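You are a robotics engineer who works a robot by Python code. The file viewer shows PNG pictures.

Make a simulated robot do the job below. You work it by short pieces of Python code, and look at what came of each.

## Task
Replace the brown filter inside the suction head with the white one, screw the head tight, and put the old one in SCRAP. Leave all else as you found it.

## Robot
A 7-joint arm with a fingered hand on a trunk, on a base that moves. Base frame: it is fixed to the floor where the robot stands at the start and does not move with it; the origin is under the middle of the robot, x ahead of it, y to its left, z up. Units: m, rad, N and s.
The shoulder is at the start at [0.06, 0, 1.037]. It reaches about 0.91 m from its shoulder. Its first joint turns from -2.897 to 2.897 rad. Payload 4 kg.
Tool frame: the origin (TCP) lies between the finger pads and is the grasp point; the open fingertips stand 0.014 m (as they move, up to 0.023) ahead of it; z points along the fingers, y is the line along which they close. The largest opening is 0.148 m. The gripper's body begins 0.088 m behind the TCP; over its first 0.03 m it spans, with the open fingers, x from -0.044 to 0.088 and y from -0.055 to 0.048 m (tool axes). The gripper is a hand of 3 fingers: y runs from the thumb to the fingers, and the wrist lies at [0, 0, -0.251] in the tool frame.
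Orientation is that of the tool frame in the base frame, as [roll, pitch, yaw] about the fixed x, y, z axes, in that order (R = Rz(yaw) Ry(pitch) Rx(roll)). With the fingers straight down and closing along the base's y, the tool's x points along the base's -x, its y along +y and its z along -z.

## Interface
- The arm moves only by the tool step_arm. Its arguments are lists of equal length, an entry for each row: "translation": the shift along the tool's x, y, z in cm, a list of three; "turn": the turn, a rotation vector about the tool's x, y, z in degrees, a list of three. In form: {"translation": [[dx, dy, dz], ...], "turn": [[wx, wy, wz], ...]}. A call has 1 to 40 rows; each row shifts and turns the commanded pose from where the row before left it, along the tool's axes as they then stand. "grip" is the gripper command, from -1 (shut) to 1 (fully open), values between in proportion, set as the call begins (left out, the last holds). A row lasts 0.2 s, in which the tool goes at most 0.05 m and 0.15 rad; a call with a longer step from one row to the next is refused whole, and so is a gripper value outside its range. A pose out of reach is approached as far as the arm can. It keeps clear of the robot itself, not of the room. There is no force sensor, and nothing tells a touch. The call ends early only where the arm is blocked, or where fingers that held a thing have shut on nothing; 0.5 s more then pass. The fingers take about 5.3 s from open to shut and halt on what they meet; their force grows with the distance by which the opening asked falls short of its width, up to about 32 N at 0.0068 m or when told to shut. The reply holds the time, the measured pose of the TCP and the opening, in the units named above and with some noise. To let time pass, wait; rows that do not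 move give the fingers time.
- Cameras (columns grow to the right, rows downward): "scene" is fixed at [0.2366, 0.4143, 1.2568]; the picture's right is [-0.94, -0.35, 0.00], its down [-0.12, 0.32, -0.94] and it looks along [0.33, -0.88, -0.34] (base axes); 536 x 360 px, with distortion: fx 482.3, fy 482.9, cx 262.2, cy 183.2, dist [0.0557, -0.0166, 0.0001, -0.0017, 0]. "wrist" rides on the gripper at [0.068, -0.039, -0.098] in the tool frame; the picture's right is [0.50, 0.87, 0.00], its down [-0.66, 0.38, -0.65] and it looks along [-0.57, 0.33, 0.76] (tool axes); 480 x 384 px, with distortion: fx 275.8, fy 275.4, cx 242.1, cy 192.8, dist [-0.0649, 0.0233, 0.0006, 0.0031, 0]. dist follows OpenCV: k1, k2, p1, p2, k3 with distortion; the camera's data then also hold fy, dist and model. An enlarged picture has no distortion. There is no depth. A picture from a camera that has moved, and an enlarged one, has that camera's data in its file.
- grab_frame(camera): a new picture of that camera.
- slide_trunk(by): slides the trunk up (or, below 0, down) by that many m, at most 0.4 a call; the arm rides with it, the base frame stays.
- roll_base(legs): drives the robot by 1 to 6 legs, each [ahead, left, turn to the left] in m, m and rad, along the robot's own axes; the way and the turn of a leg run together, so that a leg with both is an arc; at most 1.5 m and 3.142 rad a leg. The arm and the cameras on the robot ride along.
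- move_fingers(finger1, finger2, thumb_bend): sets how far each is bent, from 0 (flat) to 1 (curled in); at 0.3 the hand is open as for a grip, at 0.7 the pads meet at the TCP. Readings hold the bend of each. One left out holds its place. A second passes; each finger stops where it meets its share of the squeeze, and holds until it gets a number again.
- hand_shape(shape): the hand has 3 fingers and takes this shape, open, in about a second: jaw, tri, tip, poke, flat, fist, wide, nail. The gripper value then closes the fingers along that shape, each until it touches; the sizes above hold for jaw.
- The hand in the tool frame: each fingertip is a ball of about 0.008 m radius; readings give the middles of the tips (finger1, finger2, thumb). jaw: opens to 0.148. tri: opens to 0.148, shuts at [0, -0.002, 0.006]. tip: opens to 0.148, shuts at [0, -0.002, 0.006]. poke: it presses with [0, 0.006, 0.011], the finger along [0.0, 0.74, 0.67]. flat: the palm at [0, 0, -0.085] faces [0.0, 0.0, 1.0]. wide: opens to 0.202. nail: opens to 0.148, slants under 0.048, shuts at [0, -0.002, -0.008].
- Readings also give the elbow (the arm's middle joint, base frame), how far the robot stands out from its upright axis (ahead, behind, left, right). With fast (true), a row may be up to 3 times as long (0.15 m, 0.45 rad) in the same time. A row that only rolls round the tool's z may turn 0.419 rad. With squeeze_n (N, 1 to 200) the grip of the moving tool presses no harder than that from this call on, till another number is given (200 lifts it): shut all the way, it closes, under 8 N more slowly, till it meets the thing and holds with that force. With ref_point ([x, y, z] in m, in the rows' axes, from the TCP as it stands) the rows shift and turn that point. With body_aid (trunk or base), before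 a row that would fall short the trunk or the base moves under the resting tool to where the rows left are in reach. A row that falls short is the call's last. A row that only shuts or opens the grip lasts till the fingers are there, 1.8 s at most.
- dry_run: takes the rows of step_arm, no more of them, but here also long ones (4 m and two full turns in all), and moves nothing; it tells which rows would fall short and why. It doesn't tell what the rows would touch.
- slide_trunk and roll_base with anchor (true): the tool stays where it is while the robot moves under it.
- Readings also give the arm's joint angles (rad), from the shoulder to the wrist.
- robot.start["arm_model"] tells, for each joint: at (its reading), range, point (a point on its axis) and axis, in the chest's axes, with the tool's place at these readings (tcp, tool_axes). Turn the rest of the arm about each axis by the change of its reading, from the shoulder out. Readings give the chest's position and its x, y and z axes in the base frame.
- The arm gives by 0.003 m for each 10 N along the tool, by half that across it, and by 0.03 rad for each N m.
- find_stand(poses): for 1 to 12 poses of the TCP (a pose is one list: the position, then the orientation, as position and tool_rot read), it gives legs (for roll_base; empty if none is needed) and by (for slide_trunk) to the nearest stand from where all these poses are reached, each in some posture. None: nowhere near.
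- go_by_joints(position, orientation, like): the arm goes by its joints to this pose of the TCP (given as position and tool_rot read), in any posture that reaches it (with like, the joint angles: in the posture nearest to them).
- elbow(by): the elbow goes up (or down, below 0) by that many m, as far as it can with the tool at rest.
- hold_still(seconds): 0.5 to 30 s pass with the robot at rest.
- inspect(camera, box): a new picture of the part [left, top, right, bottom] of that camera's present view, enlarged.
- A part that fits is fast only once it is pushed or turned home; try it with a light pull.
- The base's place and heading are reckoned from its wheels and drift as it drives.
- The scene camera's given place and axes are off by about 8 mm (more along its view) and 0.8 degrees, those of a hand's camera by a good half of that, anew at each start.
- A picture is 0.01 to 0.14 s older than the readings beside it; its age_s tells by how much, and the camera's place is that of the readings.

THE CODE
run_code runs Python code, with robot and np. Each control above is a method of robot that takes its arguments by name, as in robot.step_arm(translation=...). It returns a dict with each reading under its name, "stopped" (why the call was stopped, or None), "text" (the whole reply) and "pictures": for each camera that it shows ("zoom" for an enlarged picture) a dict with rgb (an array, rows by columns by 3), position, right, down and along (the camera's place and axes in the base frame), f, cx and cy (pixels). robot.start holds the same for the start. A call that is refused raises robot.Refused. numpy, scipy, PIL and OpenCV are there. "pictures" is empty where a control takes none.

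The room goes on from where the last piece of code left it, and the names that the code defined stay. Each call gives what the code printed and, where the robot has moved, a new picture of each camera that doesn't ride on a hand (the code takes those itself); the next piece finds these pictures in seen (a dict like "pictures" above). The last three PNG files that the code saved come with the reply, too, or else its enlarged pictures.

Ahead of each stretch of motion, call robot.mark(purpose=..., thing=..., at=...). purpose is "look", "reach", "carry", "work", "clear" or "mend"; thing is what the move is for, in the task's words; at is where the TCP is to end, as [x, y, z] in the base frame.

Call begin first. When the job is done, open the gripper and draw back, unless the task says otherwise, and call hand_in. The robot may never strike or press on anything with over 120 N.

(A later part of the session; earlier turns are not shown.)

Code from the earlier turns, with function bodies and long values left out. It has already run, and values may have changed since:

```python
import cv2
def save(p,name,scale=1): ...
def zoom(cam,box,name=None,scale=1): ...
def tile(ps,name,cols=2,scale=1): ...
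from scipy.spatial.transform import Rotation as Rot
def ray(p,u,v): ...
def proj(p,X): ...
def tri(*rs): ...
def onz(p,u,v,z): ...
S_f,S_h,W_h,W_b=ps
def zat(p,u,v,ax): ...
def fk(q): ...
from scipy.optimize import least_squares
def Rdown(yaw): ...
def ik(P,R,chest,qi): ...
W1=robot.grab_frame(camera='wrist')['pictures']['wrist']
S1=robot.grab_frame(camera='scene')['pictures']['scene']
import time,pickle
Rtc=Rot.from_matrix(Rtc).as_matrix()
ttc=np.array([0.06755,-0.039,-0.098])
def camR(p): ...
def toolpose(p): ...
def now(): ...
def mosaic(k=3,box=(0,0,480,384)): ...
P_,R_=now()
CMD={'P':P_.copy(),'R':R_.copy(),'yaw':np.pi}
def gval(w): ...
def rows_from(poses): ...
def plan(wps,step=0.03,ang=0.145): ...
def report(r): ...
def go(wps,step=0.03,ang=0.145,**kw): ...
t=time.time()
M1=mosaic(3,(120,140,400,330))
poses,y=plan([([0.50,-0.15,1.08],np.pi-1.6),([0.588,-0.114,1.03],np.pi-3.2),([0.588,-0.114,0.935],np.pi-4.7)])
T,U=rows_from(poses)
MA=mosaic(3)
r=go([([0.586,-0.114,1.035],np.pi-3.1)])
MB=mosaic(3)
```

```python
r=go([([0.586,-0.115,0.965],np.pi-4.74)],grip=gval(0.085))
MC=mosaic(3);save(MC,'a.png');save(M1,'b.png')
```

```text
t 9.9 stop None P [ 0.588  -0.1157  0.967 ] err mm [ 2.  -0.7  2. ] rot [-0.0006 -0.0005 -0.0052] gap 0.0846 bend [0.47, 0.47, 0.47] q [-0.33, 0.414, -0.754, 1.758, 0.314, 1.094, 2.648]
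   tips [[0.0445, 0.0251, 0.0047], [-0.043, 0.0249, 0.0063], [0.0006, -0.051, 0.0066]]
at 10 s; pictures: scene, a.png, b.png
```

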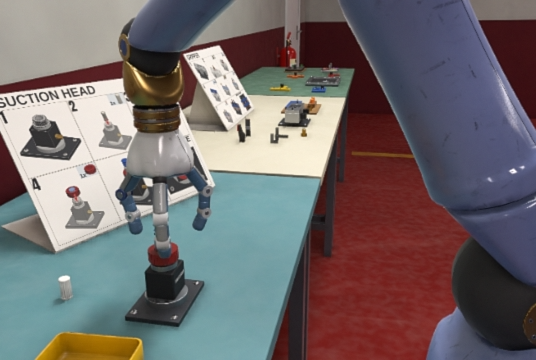

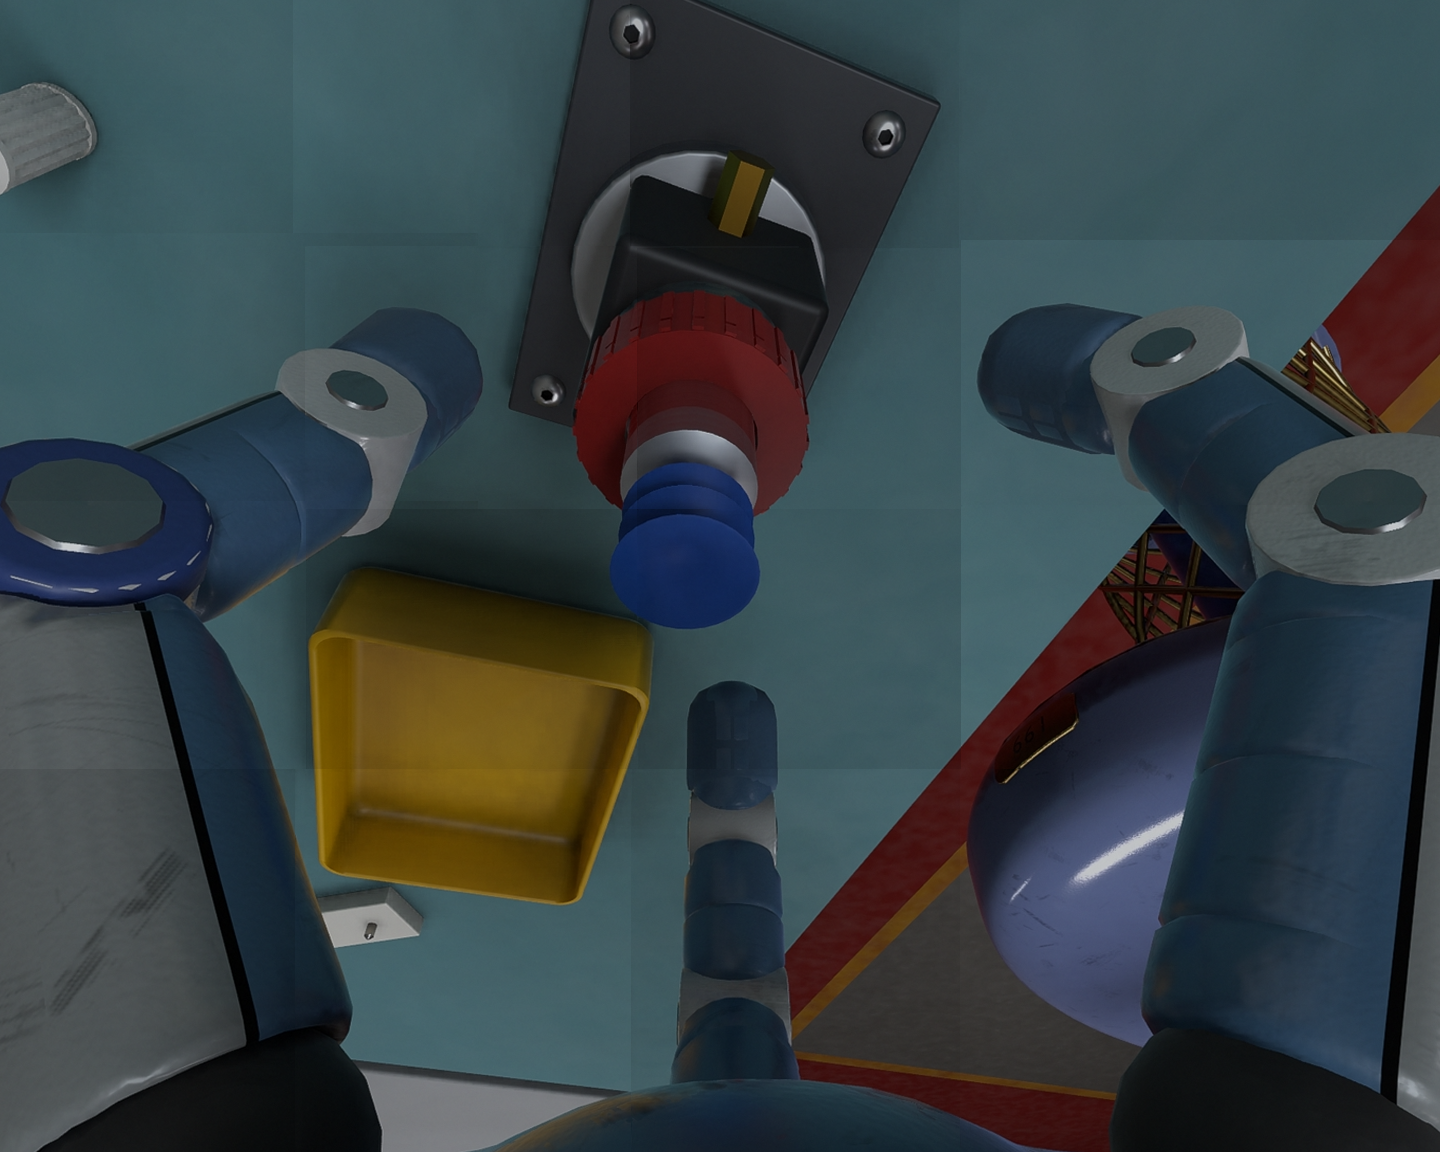

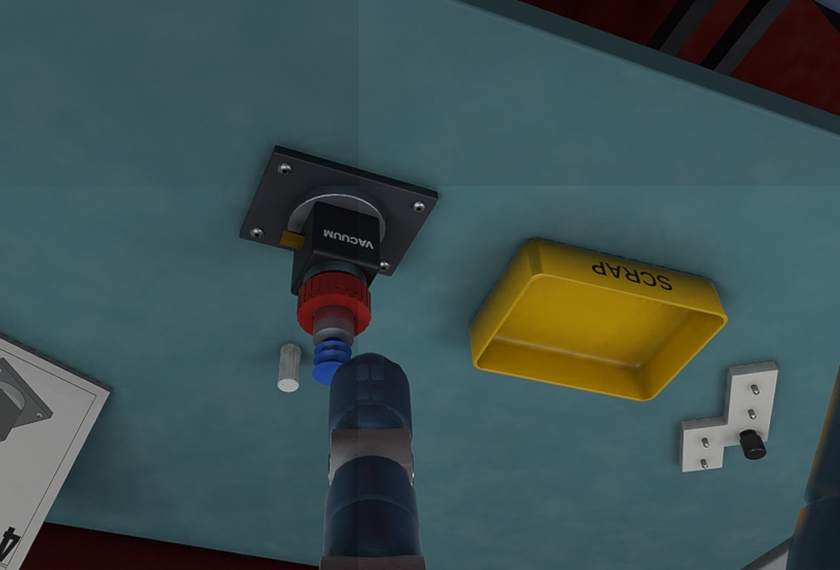

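```python
obs={'M1':{'N-':(284,169),'N+':(418,207),'F-':(257,233),'F+':(384,267)},
'MA':{'N+':(989,34),'F+':(1140,105),'N-':(868,287),'F-':(997,337)},
'MB':{'N+':(567,212),'F+':(629,6),'F-':(907,145),'N-':(817,319)},
'MC':{'F-':(631,33),'N-':(885,137),'F+':(547,395)}}
V={'M1':M1,'MA':MA,'MB':MB,'MC':MC}
def crop(p,u,v,h=12,s=10,marks=()):
    M=np.array([[s,0,(h-u)*s],[0,s,(h-v)*s]],float)
    im=cv2.warpAffine(p['rgb'],M,(2*h*s,2*h*s),flags=cv2.INTER_CUBIC)
    for a,b in marks: cv2.drawMarker(im,(int(round((a-u+h)*s)),int(round((b-v+h)*s))),(0,255,0),cv2.MARKER_CROSS,8,1)
    return {'rgb':im}
from scipy import ndimage as ndi
def refine(p,u,v):
    g=crop(p,u,v,14,8)['rgb'].mean(2);c=112
    w=g[c-12:c+12,c-12:c+12];i,j=np.unravel_index(w.argmin(),w.shape)
    lab,_=ndi.label(ndi.binary_opening(g<w.min()+16,iterations=3));m=lab==lab[c-12+i,c-12+j]
    y,x=ndi.center_of_mass(m);a,b=u+(x-c)/8,v+(y-c)/8
    return (a,b) if np.hypot(a-u,b-v)<2.5 else (u,v)
cs=[]
for k in obs:
    for n,(u,v) in obs[k].items():
        obs[k][n]=refine(V[k],u,v);cs.append(crop(V[k],u,v,16,8,[obs[k][n]]))
tile(cs,'a.png',4)
def edgepts(p,c,r0,r1,angs,fn):
    F=ndi.gaussian_filter(fn(p['rgb'].astype(float)),0.7);out=[]
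    for a in np.radians(angs):
        rr=np.arange(r0,r1,0.2);x=c[0]+rr*np.cos(a);y=c[1]+rr*np.sin(a)
        val=ndi.map_coordinates(F,[y,x],order=1);g=ndi.gaussian_filter1d(val,4,order=1);i=g.argmin();out.append((x[i],y[i]))
    return np.array(out)
blue=lambda I:(I[...,2]-I[...,1])
cup={'MA':edgepts(MA,(1105,335),30,58,range(-30,140,10),blue),'MB':edgepts(MB,(741,336),40,62,range(10,171,10),blue),'MC':edgepts(MC,(685,571),45,85,range(-10,191,10),blue)}
tile([crop(V[k],*cup[k].mean(0),100,2,cup[k]) for k in cup],'b.png',3)
CAL=np.zeros(6)
def fix(p,cal=None):
    cal=CAL if cal is None else cal
    P,R=toolpose(p);Rc=R@Rot.from_rotvec(cal[3:]).as_matrix()@Rtc
    q=dict(p);q.update(position=P+R@(ttc+cal[:3]),right=Rc[:,0],down=Rc[:,1],along=Rc[:,2]);return q
sg={'N+':(-1,1),'N-':(-1,-1),'F+':(1,1),'F-':(1,-1)}
def screw(x,n):
    a,b=sg[n];c,s=np.cos(x[3]),np.sin(x[3]);return np.array([x[0]+c*a*x[4]-s*b*x[5],x[1]+s*a*x[4]+c*b*x[5],x[2]])
def circres(p,pts,c,r):
    out=[]
    for u,v in pts:
        X=onz(p,u,v,c[2]);out.append((np.linalg.norm(X[:2]-c[:2])-r)*p['f']/((X-p['position'])@p['along']))
    return np.array(out)
def res(x):
    out=[]
    for k in obs:
        p=fix(V[k],x[:6])
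        for n,uv in obs[k].items(): out+=list(proj(p,screw(x[6:12],n))[0]-uv)
    for k in cup: out+=list(0.5*circres(fix(V[k],x[:6]),cup[k],x[12:15],x[15]))
    return np.r_[out,x[:3]/0.004*0.5,x[3:6]/0.008*0.5]
x0=np.r_[np.zeros(6),0.588,-0.114,0.862,0.15,0.03,0.045,0.588,-0.114,0.977,0.011]
s=least_squares(res,x0,x_scale=0.001);print(s.x);print(np.round(s.fun,1));print(np.sqrt(np.diag(np.linalg.inv(s.jac.T@s.jac)))*0.5*1000)
```

```text
[ 0.0011 -0.0018  0.0005 -0.0049  0.0056  0.0033  0.5941 -0.1131  0.8561
  0.1498  0.0299  0.0449  0.5943 -0.1129  0.9715  0.011 ]
[-0.2  0.6 -0.5  0.5 -0.1  0.4 -0.4  0.2 -0.5 -0.  -0.5 -0.  -0.5 -0.3
 -0.3 -0.2  0.2  0.4 -0.1 -1.7  1.2  0.4  0.4 -1.4  0.3  0.6  0.3  0.3
  0.9  0.4 -0.5 -0.4 -0.4 -0.2 -0.1 -0.1  0.  -0.1  0.1  0.1  0.3  0.3
  0.3  0.5  0.3  0.5  0.6 -0.2 -0.2 -0.3 -0.4 -0.5 -0.5 -0.4 -0.4 -0.5
 -0.5 -0.4 -0.6 -0.4 -0.3 -0.2 -0.1 -0.1  0.6  0.6  0.5  0.4  0.3  0.3
  0.2  0.4  0.3  0.1  0.   0.1  0.1  0.  -0.1  0.1  0.  -0.1  0.   0.
  0.1  0.1 -0.2  0.1 -0.3  0.4  0.2]
[0.1395 0.1543 3.9974 0.6623 0.5765 0.7081 0.0759 0.0827 4.0099 1.173
 0.0649 0.0881 0.0701 0.0933 3.9988 0.0572]
at 10 s; pictures: a.png, b.png
```

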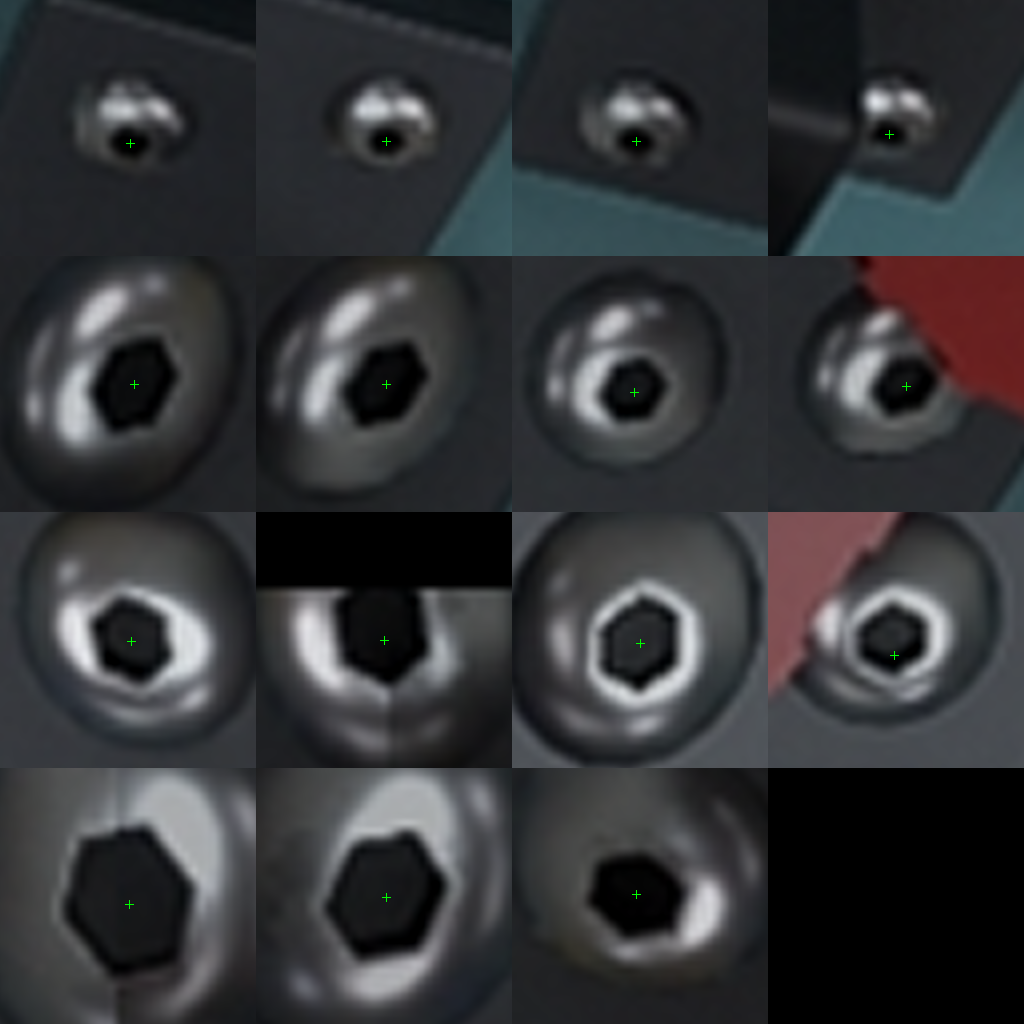

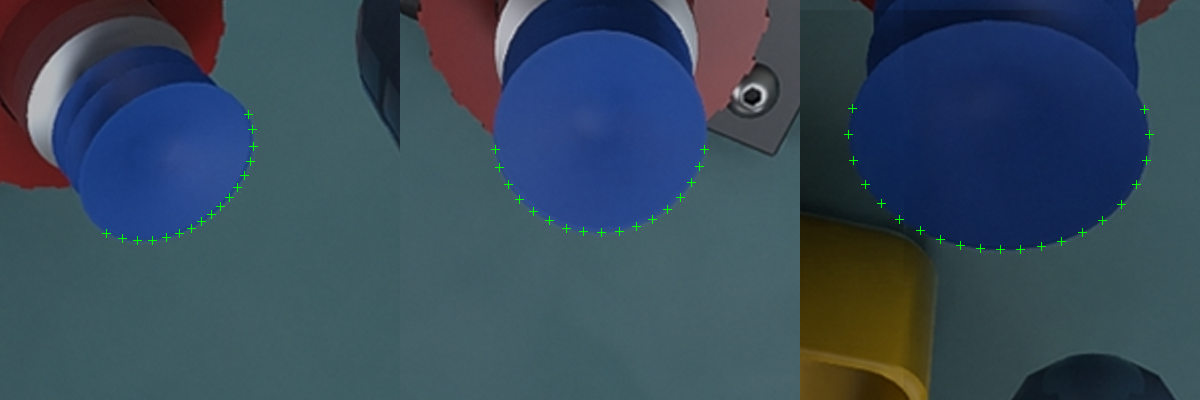

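```python
obs['MB']['N-']=(816.7,317.0);obs['MB']['F+']=(obs['MB']['F+'][0],obs['MB']['F+'][1]-1.5)
s=least_squares(res,x0,x_scale=0.001);print(s.x,np.abs(s.fun).max());CAL=s.x[:6].copy();SCR=s.x[6:12].copy()
def draw(im,pts,col=(0,255,0),closed=True):
    cv2.polylines(im,[np.round(pts*16).astype(np.int32)],closed,col,1,cv2.LINE_AA,4)
def circ(c,r,n=72):
    a=np.linspace(0,2*np.pi,n,endpoint=False);return np.array(c)+r*np.stack([np.cos(a),np.sin(a),0*a],1)
def sph(p,c,r):
    d=c-p['position'];L=np.linalg.norm(d);d/=L;e=np.cross(d,[0.3,0.5,0.8]);e/=np.linalg.norm(e);g=np.cross(d,e)
    a=np.linspace(0,2*np.pi,48,endpoint=False)[:,None];return proj(p,c+r/np.sqrt(1-(r/L)**2)*(np.cos(a)*e+np.sin(a)*g))
def bright(im,g=0.7): return (255*(im/255.)**g).astype(np.uint8)
p=fix(MC);P,R=toolpose(MC);im=bright(MC['rgb'])
for t_ in r['fingertips']: draw(im,sph(p,P+R@np.array(t_),0.008))
H=np.array([0.5942,-0.1130])
for z,rr in[(0.9335,0.0215),(0.9175,0.0215),(0.9495,0.0115)]:draw(im,proj(p,circ([*H,z],rr)),(255,255,0))
save({'rgb':im[250:850,300:1150]},'a.png',1.6)
p=fix(MB);P,R=toolpose(MB);im=bright(MB['rgb'])
for t_ in robot.start['fingertips']: draw(im,sph(p,P+R@np.array(t_),0.008))
for z,rr in[(0.9335,0.0215),(0.9175,0.0215),(0.9495,0.0115)]:draw(im,proj(p,circ([*H,z],rr)),(255,255,0))
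save({'rgb':im[100:900]},'b.png')
```

```text
[ 0.001  -0.0019  0.0006 -0.0046  0.006   0.0026  0.5942 -0.1129  0.8553
  0.1505  0.0299  0.0449  0.5943 -0.1128  0.9712  0.011 ] 1.5639729479099742
at 10 s; pictures: a.png, b.png
```

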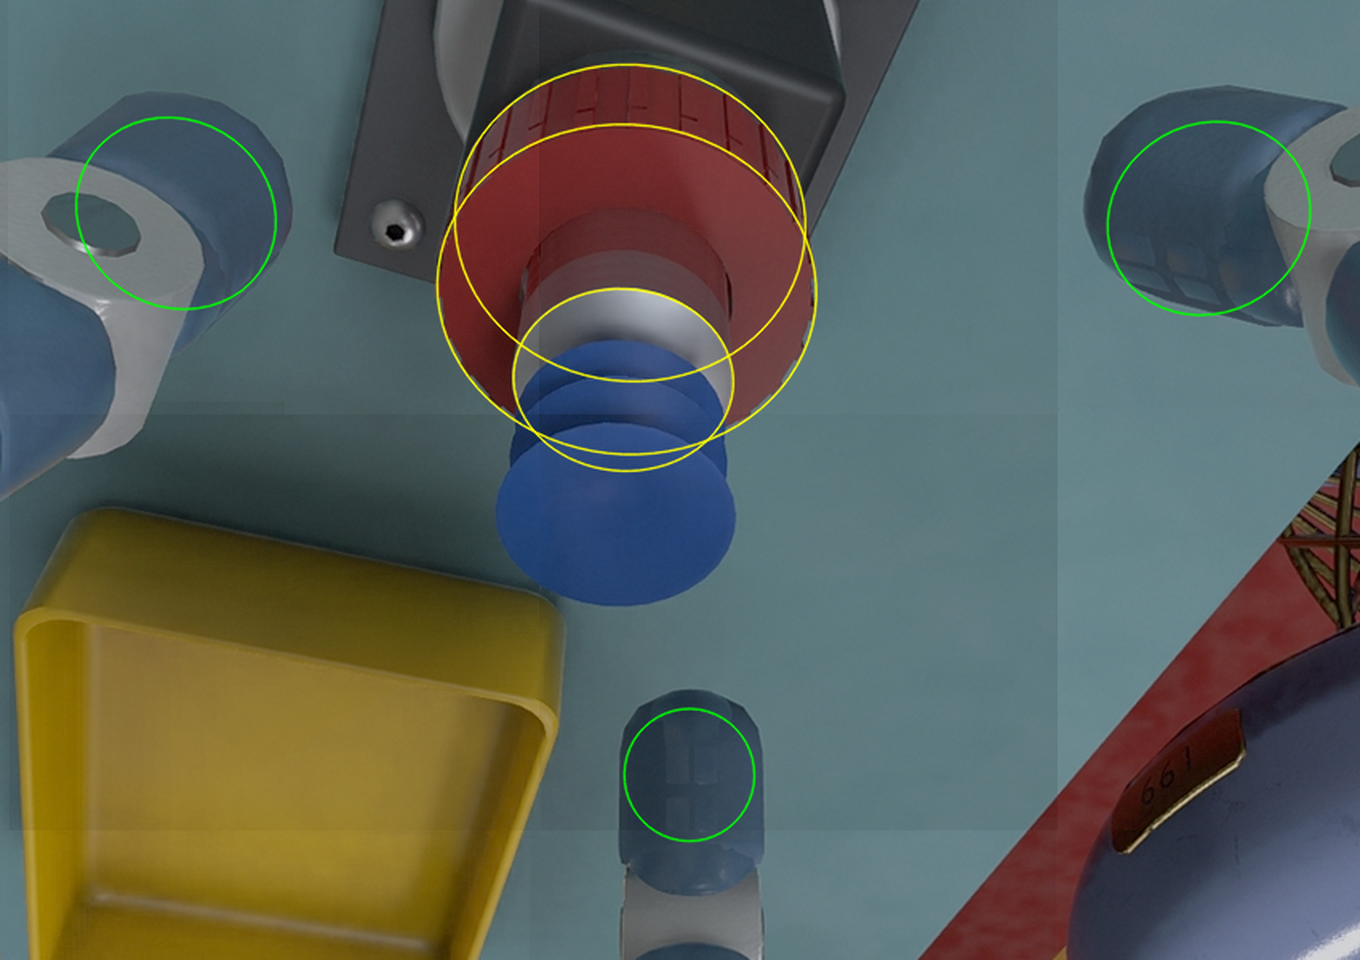

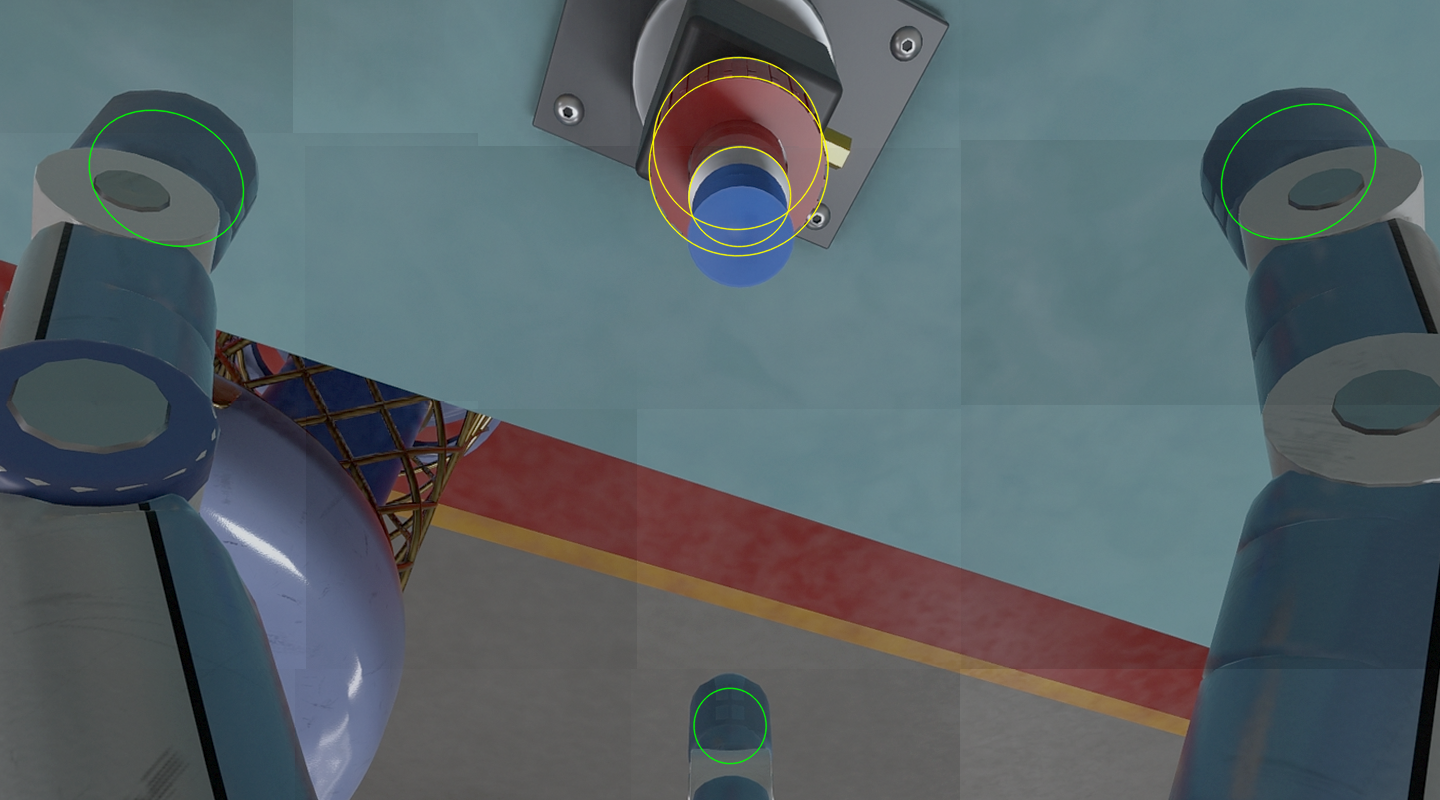

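```python
CAL[2]-=0.0021;SCR[2]+=0.0021;H=np.array([0.5942,-0.1129])
def sync():
    P,R=now();y=Rot.from_matrix(R).as_euler('xyz')[2];y+=2*np.pi*np.round((CMD['yaw']-y)/(2*np.pi));CMD.update(P=P,R=R,yaw=y)
def view(name='a.png',circs=(),k=4,box=(150,70,335,260)):
    M=mosaic(k,box);p=fix(M);im=bright(M['rgb'])
    for c,rr in circs: draw(im,proj(p,circ(c,rr)),(255,255,0))
    save({'rgb':im},name);return M
def sview(name='b.png',box=(115,205,215,285)): return zoom('scene',list(box),name,1.6)
sync()
r=go([([*H,0.945],CMD['yaw']-0.14,0.012),([*H,0.934],CMD['yaw']-0.2,0.006)],grip=gval(0.058))
MD=view(circs=[([*H,0.9356],0.0215),([*H,0.9733],0.011)]);sview();
```

```text
t 11.2 stop None P [ 0.5929 -0.1126  0.9321] err mm [-1.3  0.3 -1.9] rot [ 0.0023 -0.0008  0.0063] gap 0.0544 bend [0.56, 0.56, 0.55] q [-0.335, 0.483, -0.764, 1.787, 0.389, 1.026, 2.793]
   tips [[0.0298, 0.017, 0.005], [-0.0287, 0.0174, 0.006], [0.0004, -0.0353, 0.0049]]
at 11 s; pictures: scene, a.png, b.png
```

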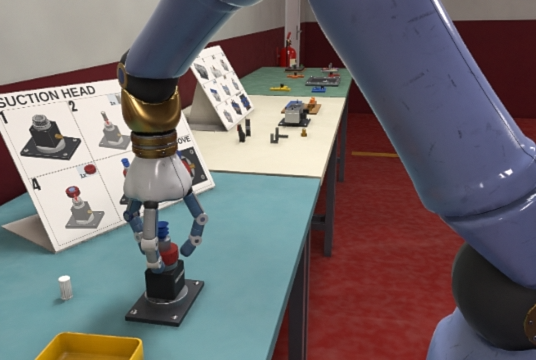

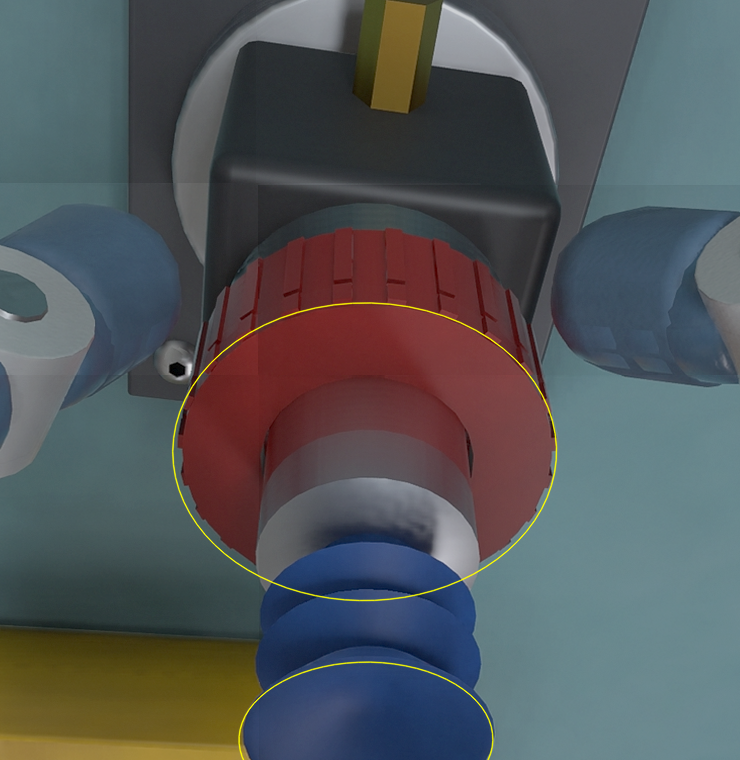

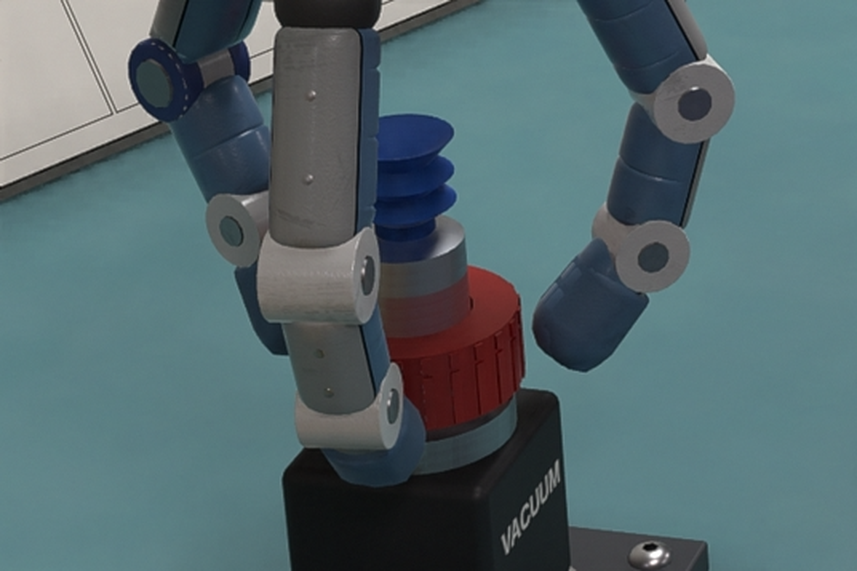

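```python
sync()
r=go([([*H,0.9328],None)],grip=-1)
def settle(**kw):
    r=robot.step_arm(translation=[[0,0,0]],turn=[[0,0,0]],**kw);report(r);return r
print(r['text'])
ME=view('c.png',circs=[([*H,0.9356],0.0215),([*H,0.9733],0.011)])
if r['finger_gap']<0.046:
    robot.mark(purpose='work',thing='red ring nut of the suction head (unscrew)',at=[*H,0.934])
    YG=CMD['yaw']
    r=go([([*H,0.9328],YG+0.15),([*H,0.9335],YG+1.9)],ang=0.25)
    MF=view(circs=[([*H,0.9356],0.0215),([*H,0.9733],0.011)]);sview();
```

```text
t 11.9 stop None P [ 0.5946 -0.1138  0.9345] err mm [ 0.4 -0.9  1.7] rot [ 0.0025 -0.0009 -0.0005] gap 0.0425 bend [0.58, 0.59, 0.58] q [-0.332, 0.489, -0.763, 1.78, 0.391, 1.03, 2.791]
   tips [[0.0255, 0.0153, 0.0062], [-0.0245, 0.0139, 0.0059], [0.0002, -0.0288, 0.0059]]
clock: 11.9
position: [0.5955, -0.112, 0.9334]
tool_rot: [-3.141, 0.004, -1.798]
finger_gap: 0.0425
shape: jaw
bend: [0.58, 0.59, 0.58]
fingertips: [[0.0255, 0.0153, 0.0062], [-0.0245, 0.0139, 0.0059], [0.0002, -0.0288, 0.0059]]
joint angles: [-0.332, 0.489, -0.763, 1.78, 0.391, 1.03, 2.791]
elbow: [0.3384, 0.0352, 1.3202]
joints allow a turn about the tool's z of: [0.698, -6.283]
trunk travel left (down, up): [-0.472, 0.118]
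robot x, y, heading: [0.1011, 0.0002, 0.002]
stands out: [0.565, 0.319, 0.313, 0.261]
chest position: [0.0994, -0.0002, 1.0366]
chest axes: [[1.0, 0.0021, -0.0001], [-0.0021, 1.0, -0.0001], [0.0001, 0.0001, 1.0]]
t 14.2 stop None P [ 0.5941 -0.1119  0.9322] err mm [-0.1  1.  -1.3] rot [-0.0019  0.0029 -0.0002] gap 0.0357 bend [0.61, 0.61, 0.6] q [-0.037, 0.405, -0.363, 1.782, 0.164, 0.986, 1.079]
   tips [[0.0213, 0.0144, 0.005], [-0.0227, 0.0128, 0.0053], [0.0, -0.0225, 0.0047]]
at 14 s; pictures: scene, c.png, a.png, b.png
```

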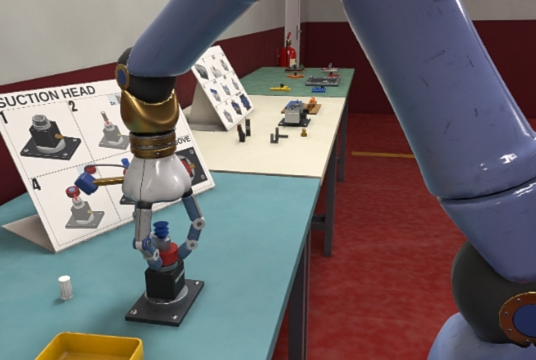

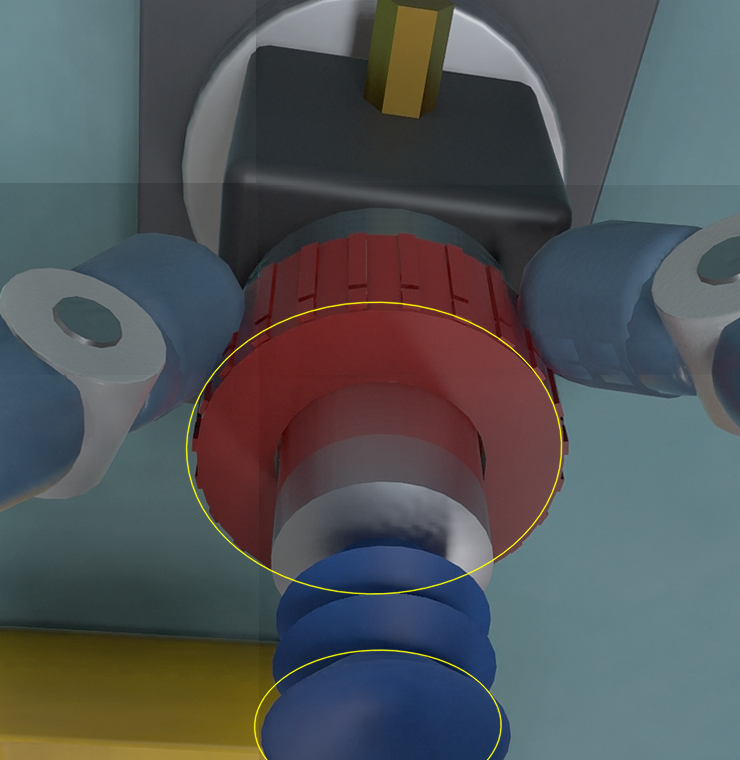

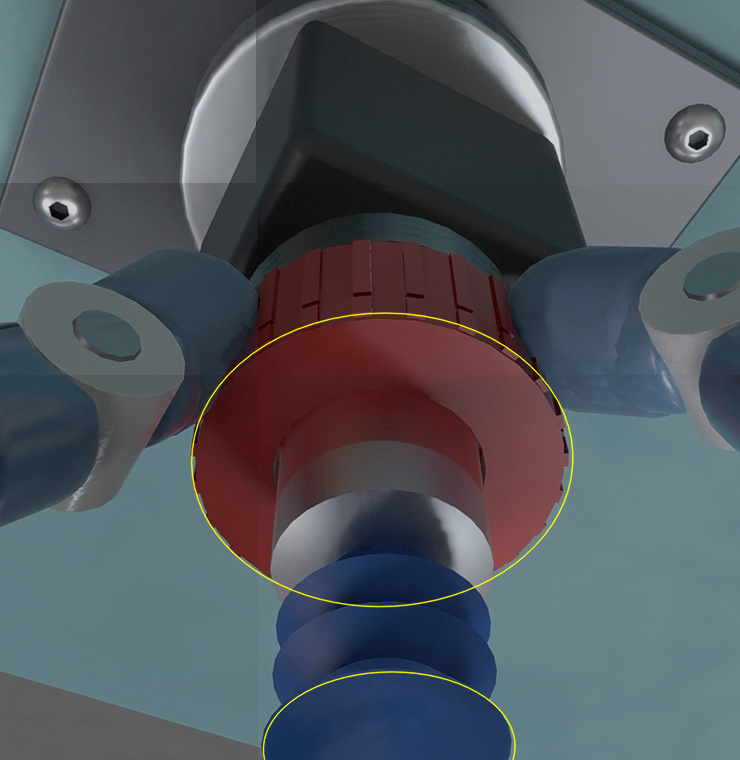

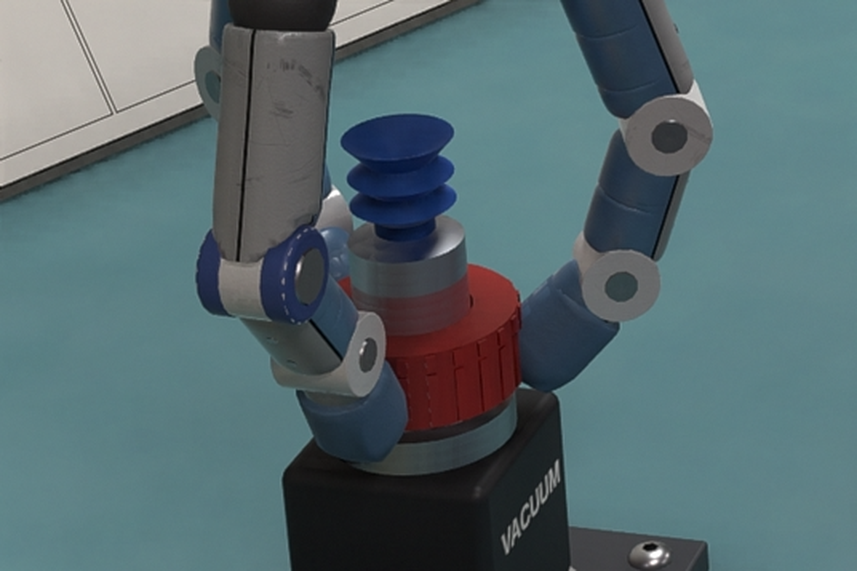

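```python
def sz(): return zoom('scene',[125,215,200,275])
Z1=sz()
r=go([([*H,0.9350],YG+5.9)],ang=0.35)
print([l for l in r['text'].split('\n') if 'allow' in l])
MG=view(circs=[([*H,0.9356],0.0215),([*H,0.9733],0.011)]);Z2=sz()
def strip(zs,name='b.png'):
    im=np.hstack([bright(z['rgb'][100:350,150:390]) for z in zs]);im=cv2.resize(im,None,fx=2,fy=2,interpolation=cv2.INTER_CUBIC);save({'rgb':im},name)
strip([S_h,Z1,Z2])
def redspan(z,u):
    I=z['rgb'][:,u-1:u+2].astype(float).mean(1);m=(I[:,0]-I[:,1])/(I.sum(1)+1)>0.3;i=np.where(m)[0];return (int(i.min()),int(i.max())) if len(i) else None
for z in (S_h,Z1,Z2):print([redspan(z,u) for u in (195,210,240,270,300,325,345)])
```

```text
t 17.1 stop None P [ 0.5943 -0.1125  0.9343] err mm [ 0.1  0.4 -0.7] rot [0.     0.0034 0.001 ] gap 0.0361 bend [0.61, 0.62, 0.6] q [0.581, 0.412, 0.41, 1.777, -0.19, 0.995, -2.628]
   tips [[0.0221, 0.0127, 0.0054], [-0.02, 0.0117, 0.0048], [-0.0003, -0.0233, 0.0053]]
["joints allow a turn about the tool's z of: [6.283, -1.047]"]
[(186, 259), (176, 292), (219, 300), (221, 299), (209, 295), (165, 286), (174, 275)]
[None, (175, 177), None, (220, 298), (211, 294), (163, 285), (172, 273)]
[(179, 223), (170, 240), (214, 260), (216, 294), (206, 289), (160, 281), (169, 269)]
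at 17 s; pictures: scene, a.png, b.png
```

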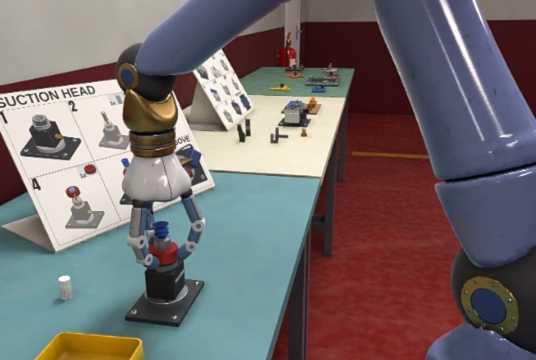

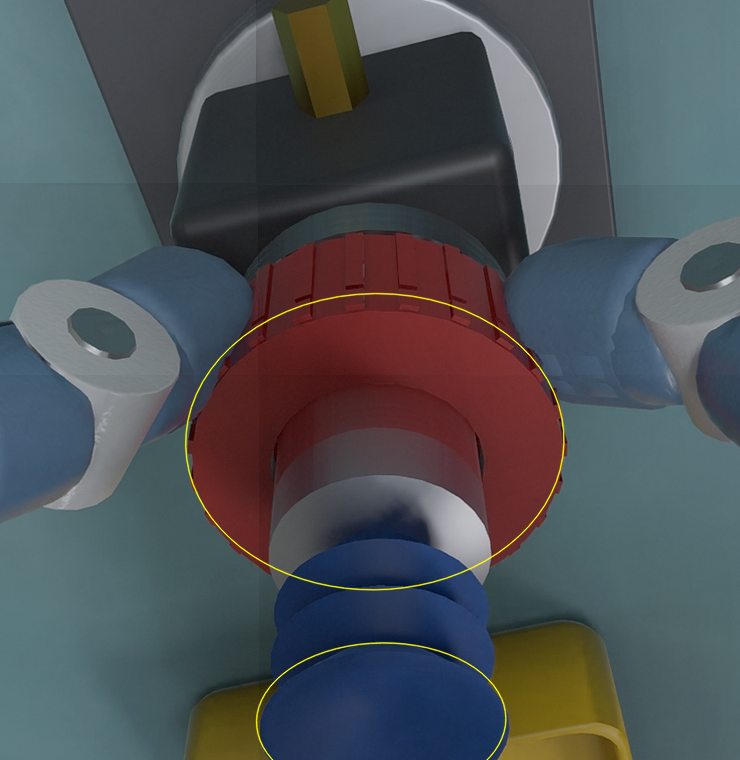

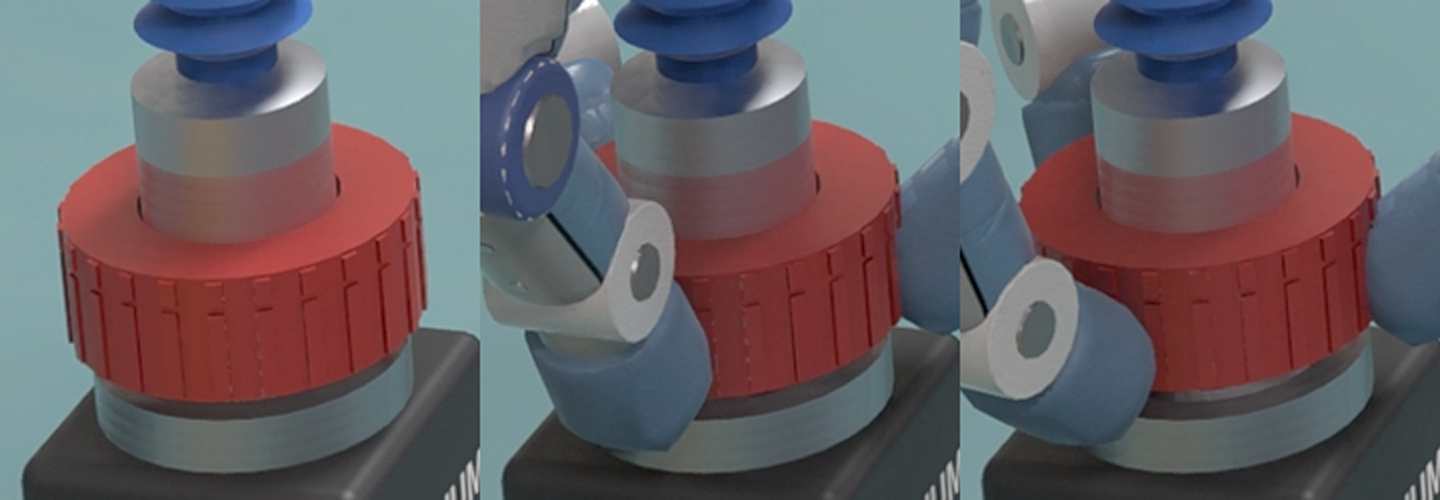

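```python
r=go([([*H,0.9380],YG+6.6)],ang=0.145)
def allow(r): print([l for l in r['text'].split('\n') if 'allow' in l])
allow(r)
Z3=sz();strip([S_h,Z2,Z3])
for z in (S_h,Z2,Z3):print([redspan(z,u) for u in (195,210,240,270,300,325,345)])
```

```text
t 18.4 stop None P [ 0.5933 -0.1128  0.933 ] err mm [-0.9  0.1 -5. ] rot [-0.0048  0.0033 -0.0015] gap 0.036 bend [0.61, 0.62, 0.6] q [1.026, 0.606, 1.051, 1.782, -0.588, 1.11, -3.002]
   tips [[0.0213, 0.0124, 0.0048], [-0.0211, 0.0118, 0.0047], [-0.0003, -0.0233, 0.0053]]
["joints allow a turn about the tool's z of: [6.283, -0.349]"]
[(186, 259), (176, 292), (219, 300), (221, 299), (209, 295), (165, 286), (174, 275)]
[(179, 223), (170, 240), (214, 260), (216, 294), (206, 289), (160, 281), (169, 269)]
[None, (173, 286), None, None, None, (160, 280), (172, 269)]
at 18 s; pictures: scene, b.png
```

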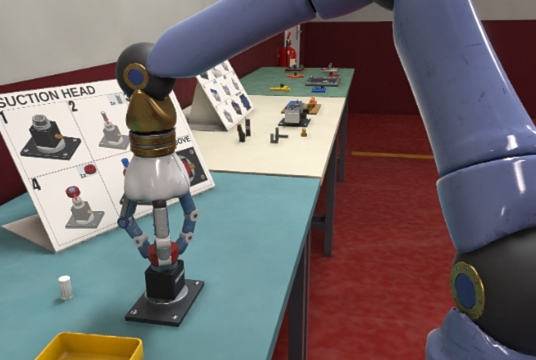

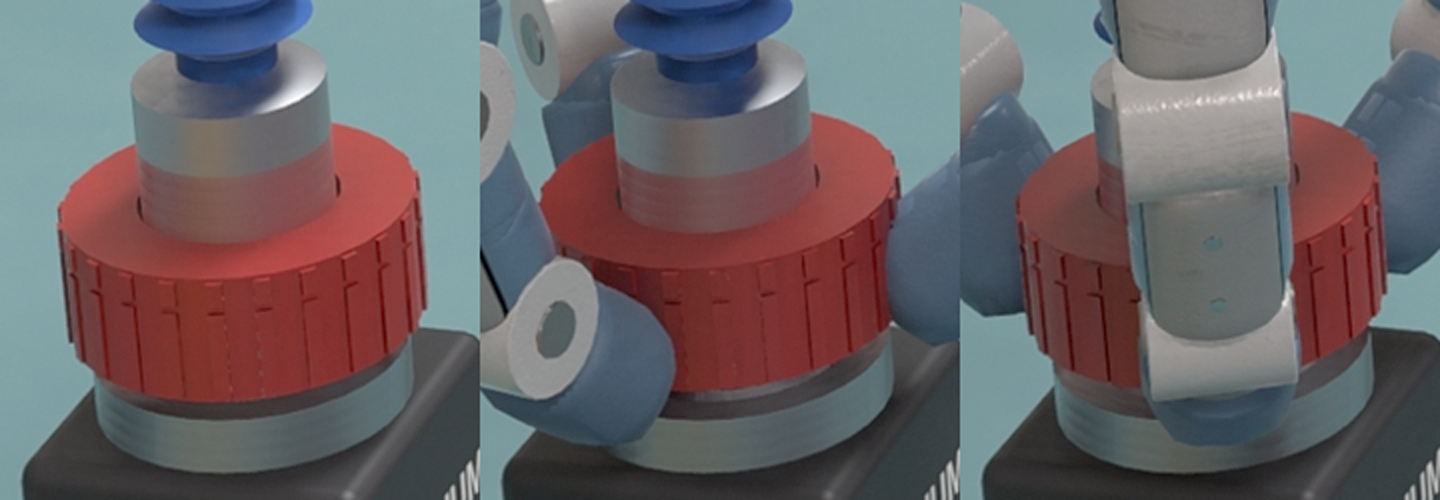

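```python
r=go([([*H,0.9355],None),([*H,0.9355],None),([*H,0.9355],None),([*H,0.9355],YG)],ang=0.415,grip=gval(0.062))
r=settle(grip=-1)
r=go([([*H,0.9390],YG+6.1)],ang=0.36);allow(r)
Z4=sz();strip([S_h,Z3,Z4])
for z in (S_h,Z3,Z4):print([redspan(z,u) for u in (195,210,240,270,300,325,345)])
MG=view(circs=[([*H,0.9356],0.0215),([*H,0.9733],0.011)])
```

```text
t 22.5 stop None P [ 0.594  -0.1127  0.9359] err mm [-0.2  0.2  0.4] rot [ 0.003  -0.003  -0.0015] gap 0.0616 bend [0.53, 0.53, 0.54] q [0.016, 0.396, -0.302, 1.777, 0.143, 0.99, 2.997]
   tips [[0.034, 0.019, 0.006], [-0.0342, 0.0196, 0.0057], [-0.0004, -0.0381, 0.0057]]
t 24.4 stop None P [ 0.5956 -0.1134  0.9339] err mm [ 1.4 -0.5 -1.6] rot [ 0.0019 -0.0023  0.0009] gap 0.0344 bend [0.61, 0.62, 0.61] q [0.017, 0.398, -0.3, 1.777, 0.143, 0.986, 2.995]
   tips [[0.0226, 0.013, 0.0055], [-0.021, 0.0117, 0.0055], [0.0003, -0.0224, 0.0049]]
t 28.3 stop None P [ 0.5962 -0.1125  0.937 ] err mm [ 2.   0.4 -2. ] rot [0.0009 0.0034 0.0028] gap 0.0349 bend [0.61, 0.62, 0.61] q [0.948, 0.546, 0.923, 1.77, -0.49, 1.079, -2.585]
   tips [[0.0224, 0.0124, 0.0049], [-0.0198, 0.0119, 0.0044], [0.0003, -0.0224, 0.0049]]
["joints allow a turn about the tool's z of: [6.109, -0.873]"]
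[(186, 259), (176, 292), (219, 300), (221, 299), (209, 295), (165, 286), (174, 275)]
[None, (173, 286), None, None, None, (160, 280), (172, 269)]
[None, (164, 208), (206, 237), (209, 288), (197, 283), (154, 274), (163, 262)]
at 28 s; pictures: scene, b.png, a.png
```

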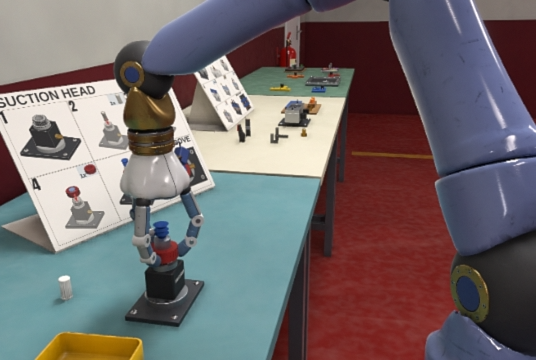

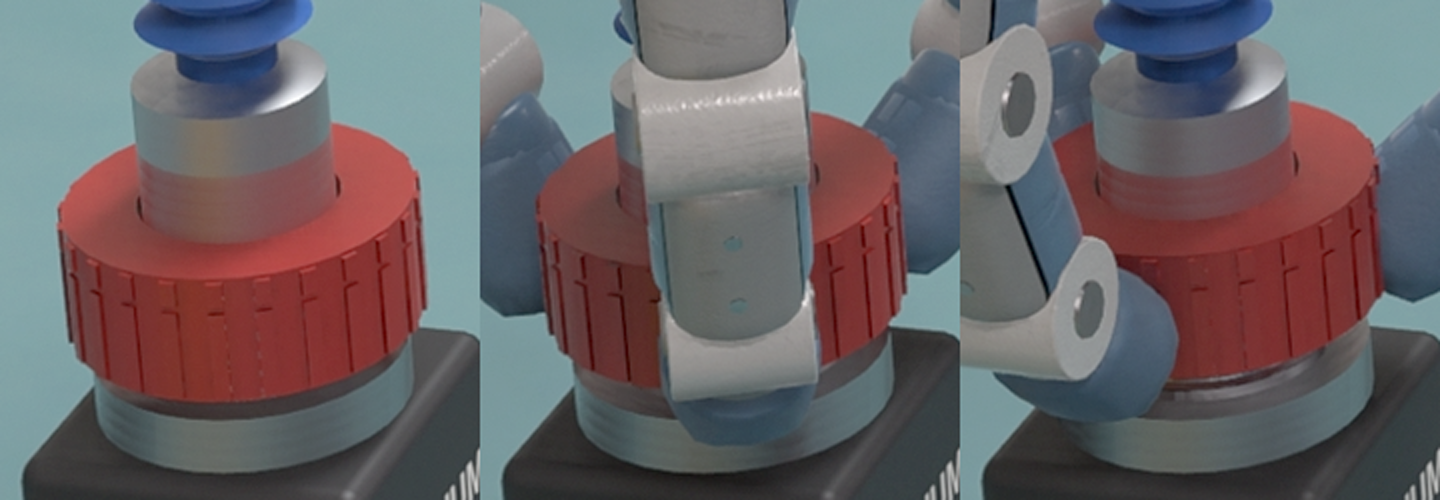

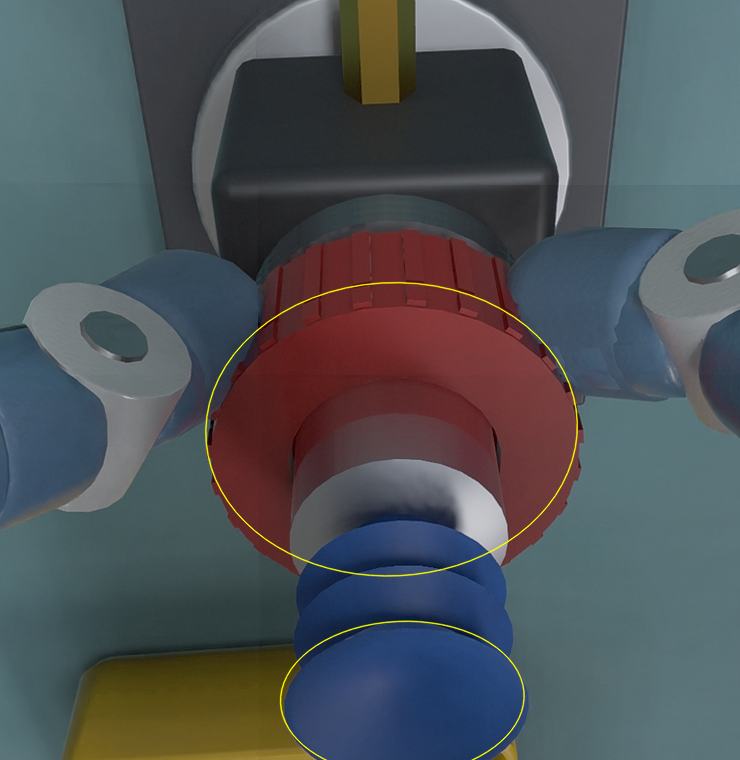

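```python
r=go([([*H,0.9412],YG+6.5)],ang=0.145);allow(r)
Z5=sz();strip([S_h,Z4,Z5])
for z in (S_h,Z4,Z5):print([redspan(z,u) for u in (195,210,240,270,300,325,345)])
```

```text
t 29.2 stop None P [ 0.5959 -0.1133  0.9363] err mm [ 1.7 -0.4 -4.9] rot [-0.0048 -0.0025  0.0038] gap 0.0348 bend [0.61, 0.62, 0.61] q [1.03, 0.602, 1.058, 1.777, -0.585, 1.114, -2.908]
   tips [[0.0224, 0.0124, 0.0049], [-0.0199, 0.0125, 0.0049], [0.0003, -0.0224, 0.0049]]
["joints allow a turn about the tool's z of: [6.283, -0.524]"]
[(186, 259), (176, 292), (219, 300), (221, 299), (209, 295), (165, 286), (174, 275)]
[None, (164, 208), (206, 237), (209, 288), (197, 283), (154, 274), (163, 262)]
[(191, 235), (240, 280), None, None, (201, 281), (154, 273), (165, 262)]
at 29 s; pictures: scene, b.png
```

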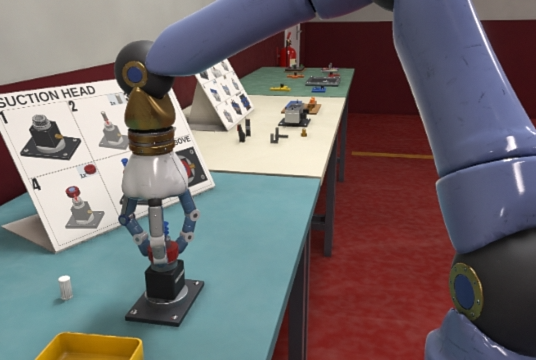

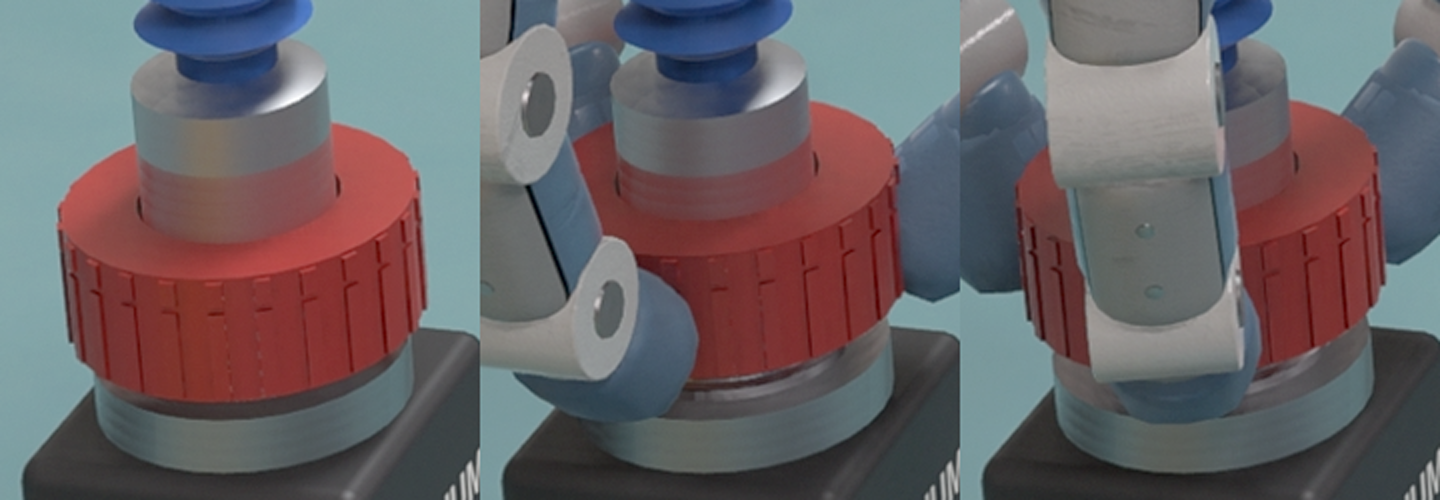

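```python
def unscrew(z):
    r=go([([*H,z],None),([*H,z],None),([*H,z],None),([*H,z],YG+0.1)],ang=0.415,grip=gval(0.062))
    r=settle(grip=-1)
    r=go([([*H,z+0.003],YG+1.5),([*H,z+0.0048],YG+6.5)],ang=0.36);allow(r)
    return r
r=unscrew(0.9372)
Z6=sz();strip([S_h,Z5,Z6])
for z in (S_h,Z5,Z6):print([redspan(z,u) for u in (195,210,240,270,300,325,345)])
MG=view(circs=[([*H,0.9356],0.0215),([*H,0.9733],0.011)])
```

```text
t 33.4 stop None P [ 0.5935 -0.1128  0.9353] err mm [-0.7  0.1 -1.9] rot [ 0.0029  0.0003 -0.0026] gap 0.0634 bend [0.53, 0.53, 0.53] q [0.049, 0.391, -0.262, 1.777, 0.124, 0.99, 2.915]
   tips [[0.034, 0.0194, 0.0065], [-0.0343, 0.0201, 0.0062], [0.0001, -0.0389, 0.0063]]
t 35.8 stop None P [ 0.5946 -0.1131  0.9354] err mm [ 0.4 -0.2 -1.8] rot [ 0.0036 -0.0007  0.003 ] gap 0.0369 bend [0.61, 0.62, 0.6] q [0.049, 0.393, -0.26, 1.775, 0.122, 0.991, 2.911]
   tips [[0.0228, 0.012, 0.0044], [-0.0207, 0.0118, 0.0044], [0.0003, -0.0247, 0.005]]
t 40.0 stop None P [ 0.5958 -0.1161  0.9381] err mm [ 1.6 -3.2 -3.9] rot [-0.0053  0.0003 -0.0025] gap 0.0366 bend [0.62, 0.6, 0.6] q [1.011, 0.585, 1.021, 1.768, -0.559, 1.112, -2.93]
   tips [[0.0195, 0.0129, 0.0043], [-0.0227, 0.0115, 0.0061], [0.0, -0.0232, 0.0032]]
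["joints allow a turn about the tool's z of: [6.283, -0.524]"]
[(186, 259), (176, 292), (219, 300), (221, 299), (209, 295), (165, 286), (174, 275)]
[(191, 235), (240, 280), None, None, (201, 281), (154, 273), (165, 262)]
[(167, 266), (225, 275), None, None, (183, 248), (148, 268), (158, 256)]
at 40 s; pictures: scene, b.png, a.png
```

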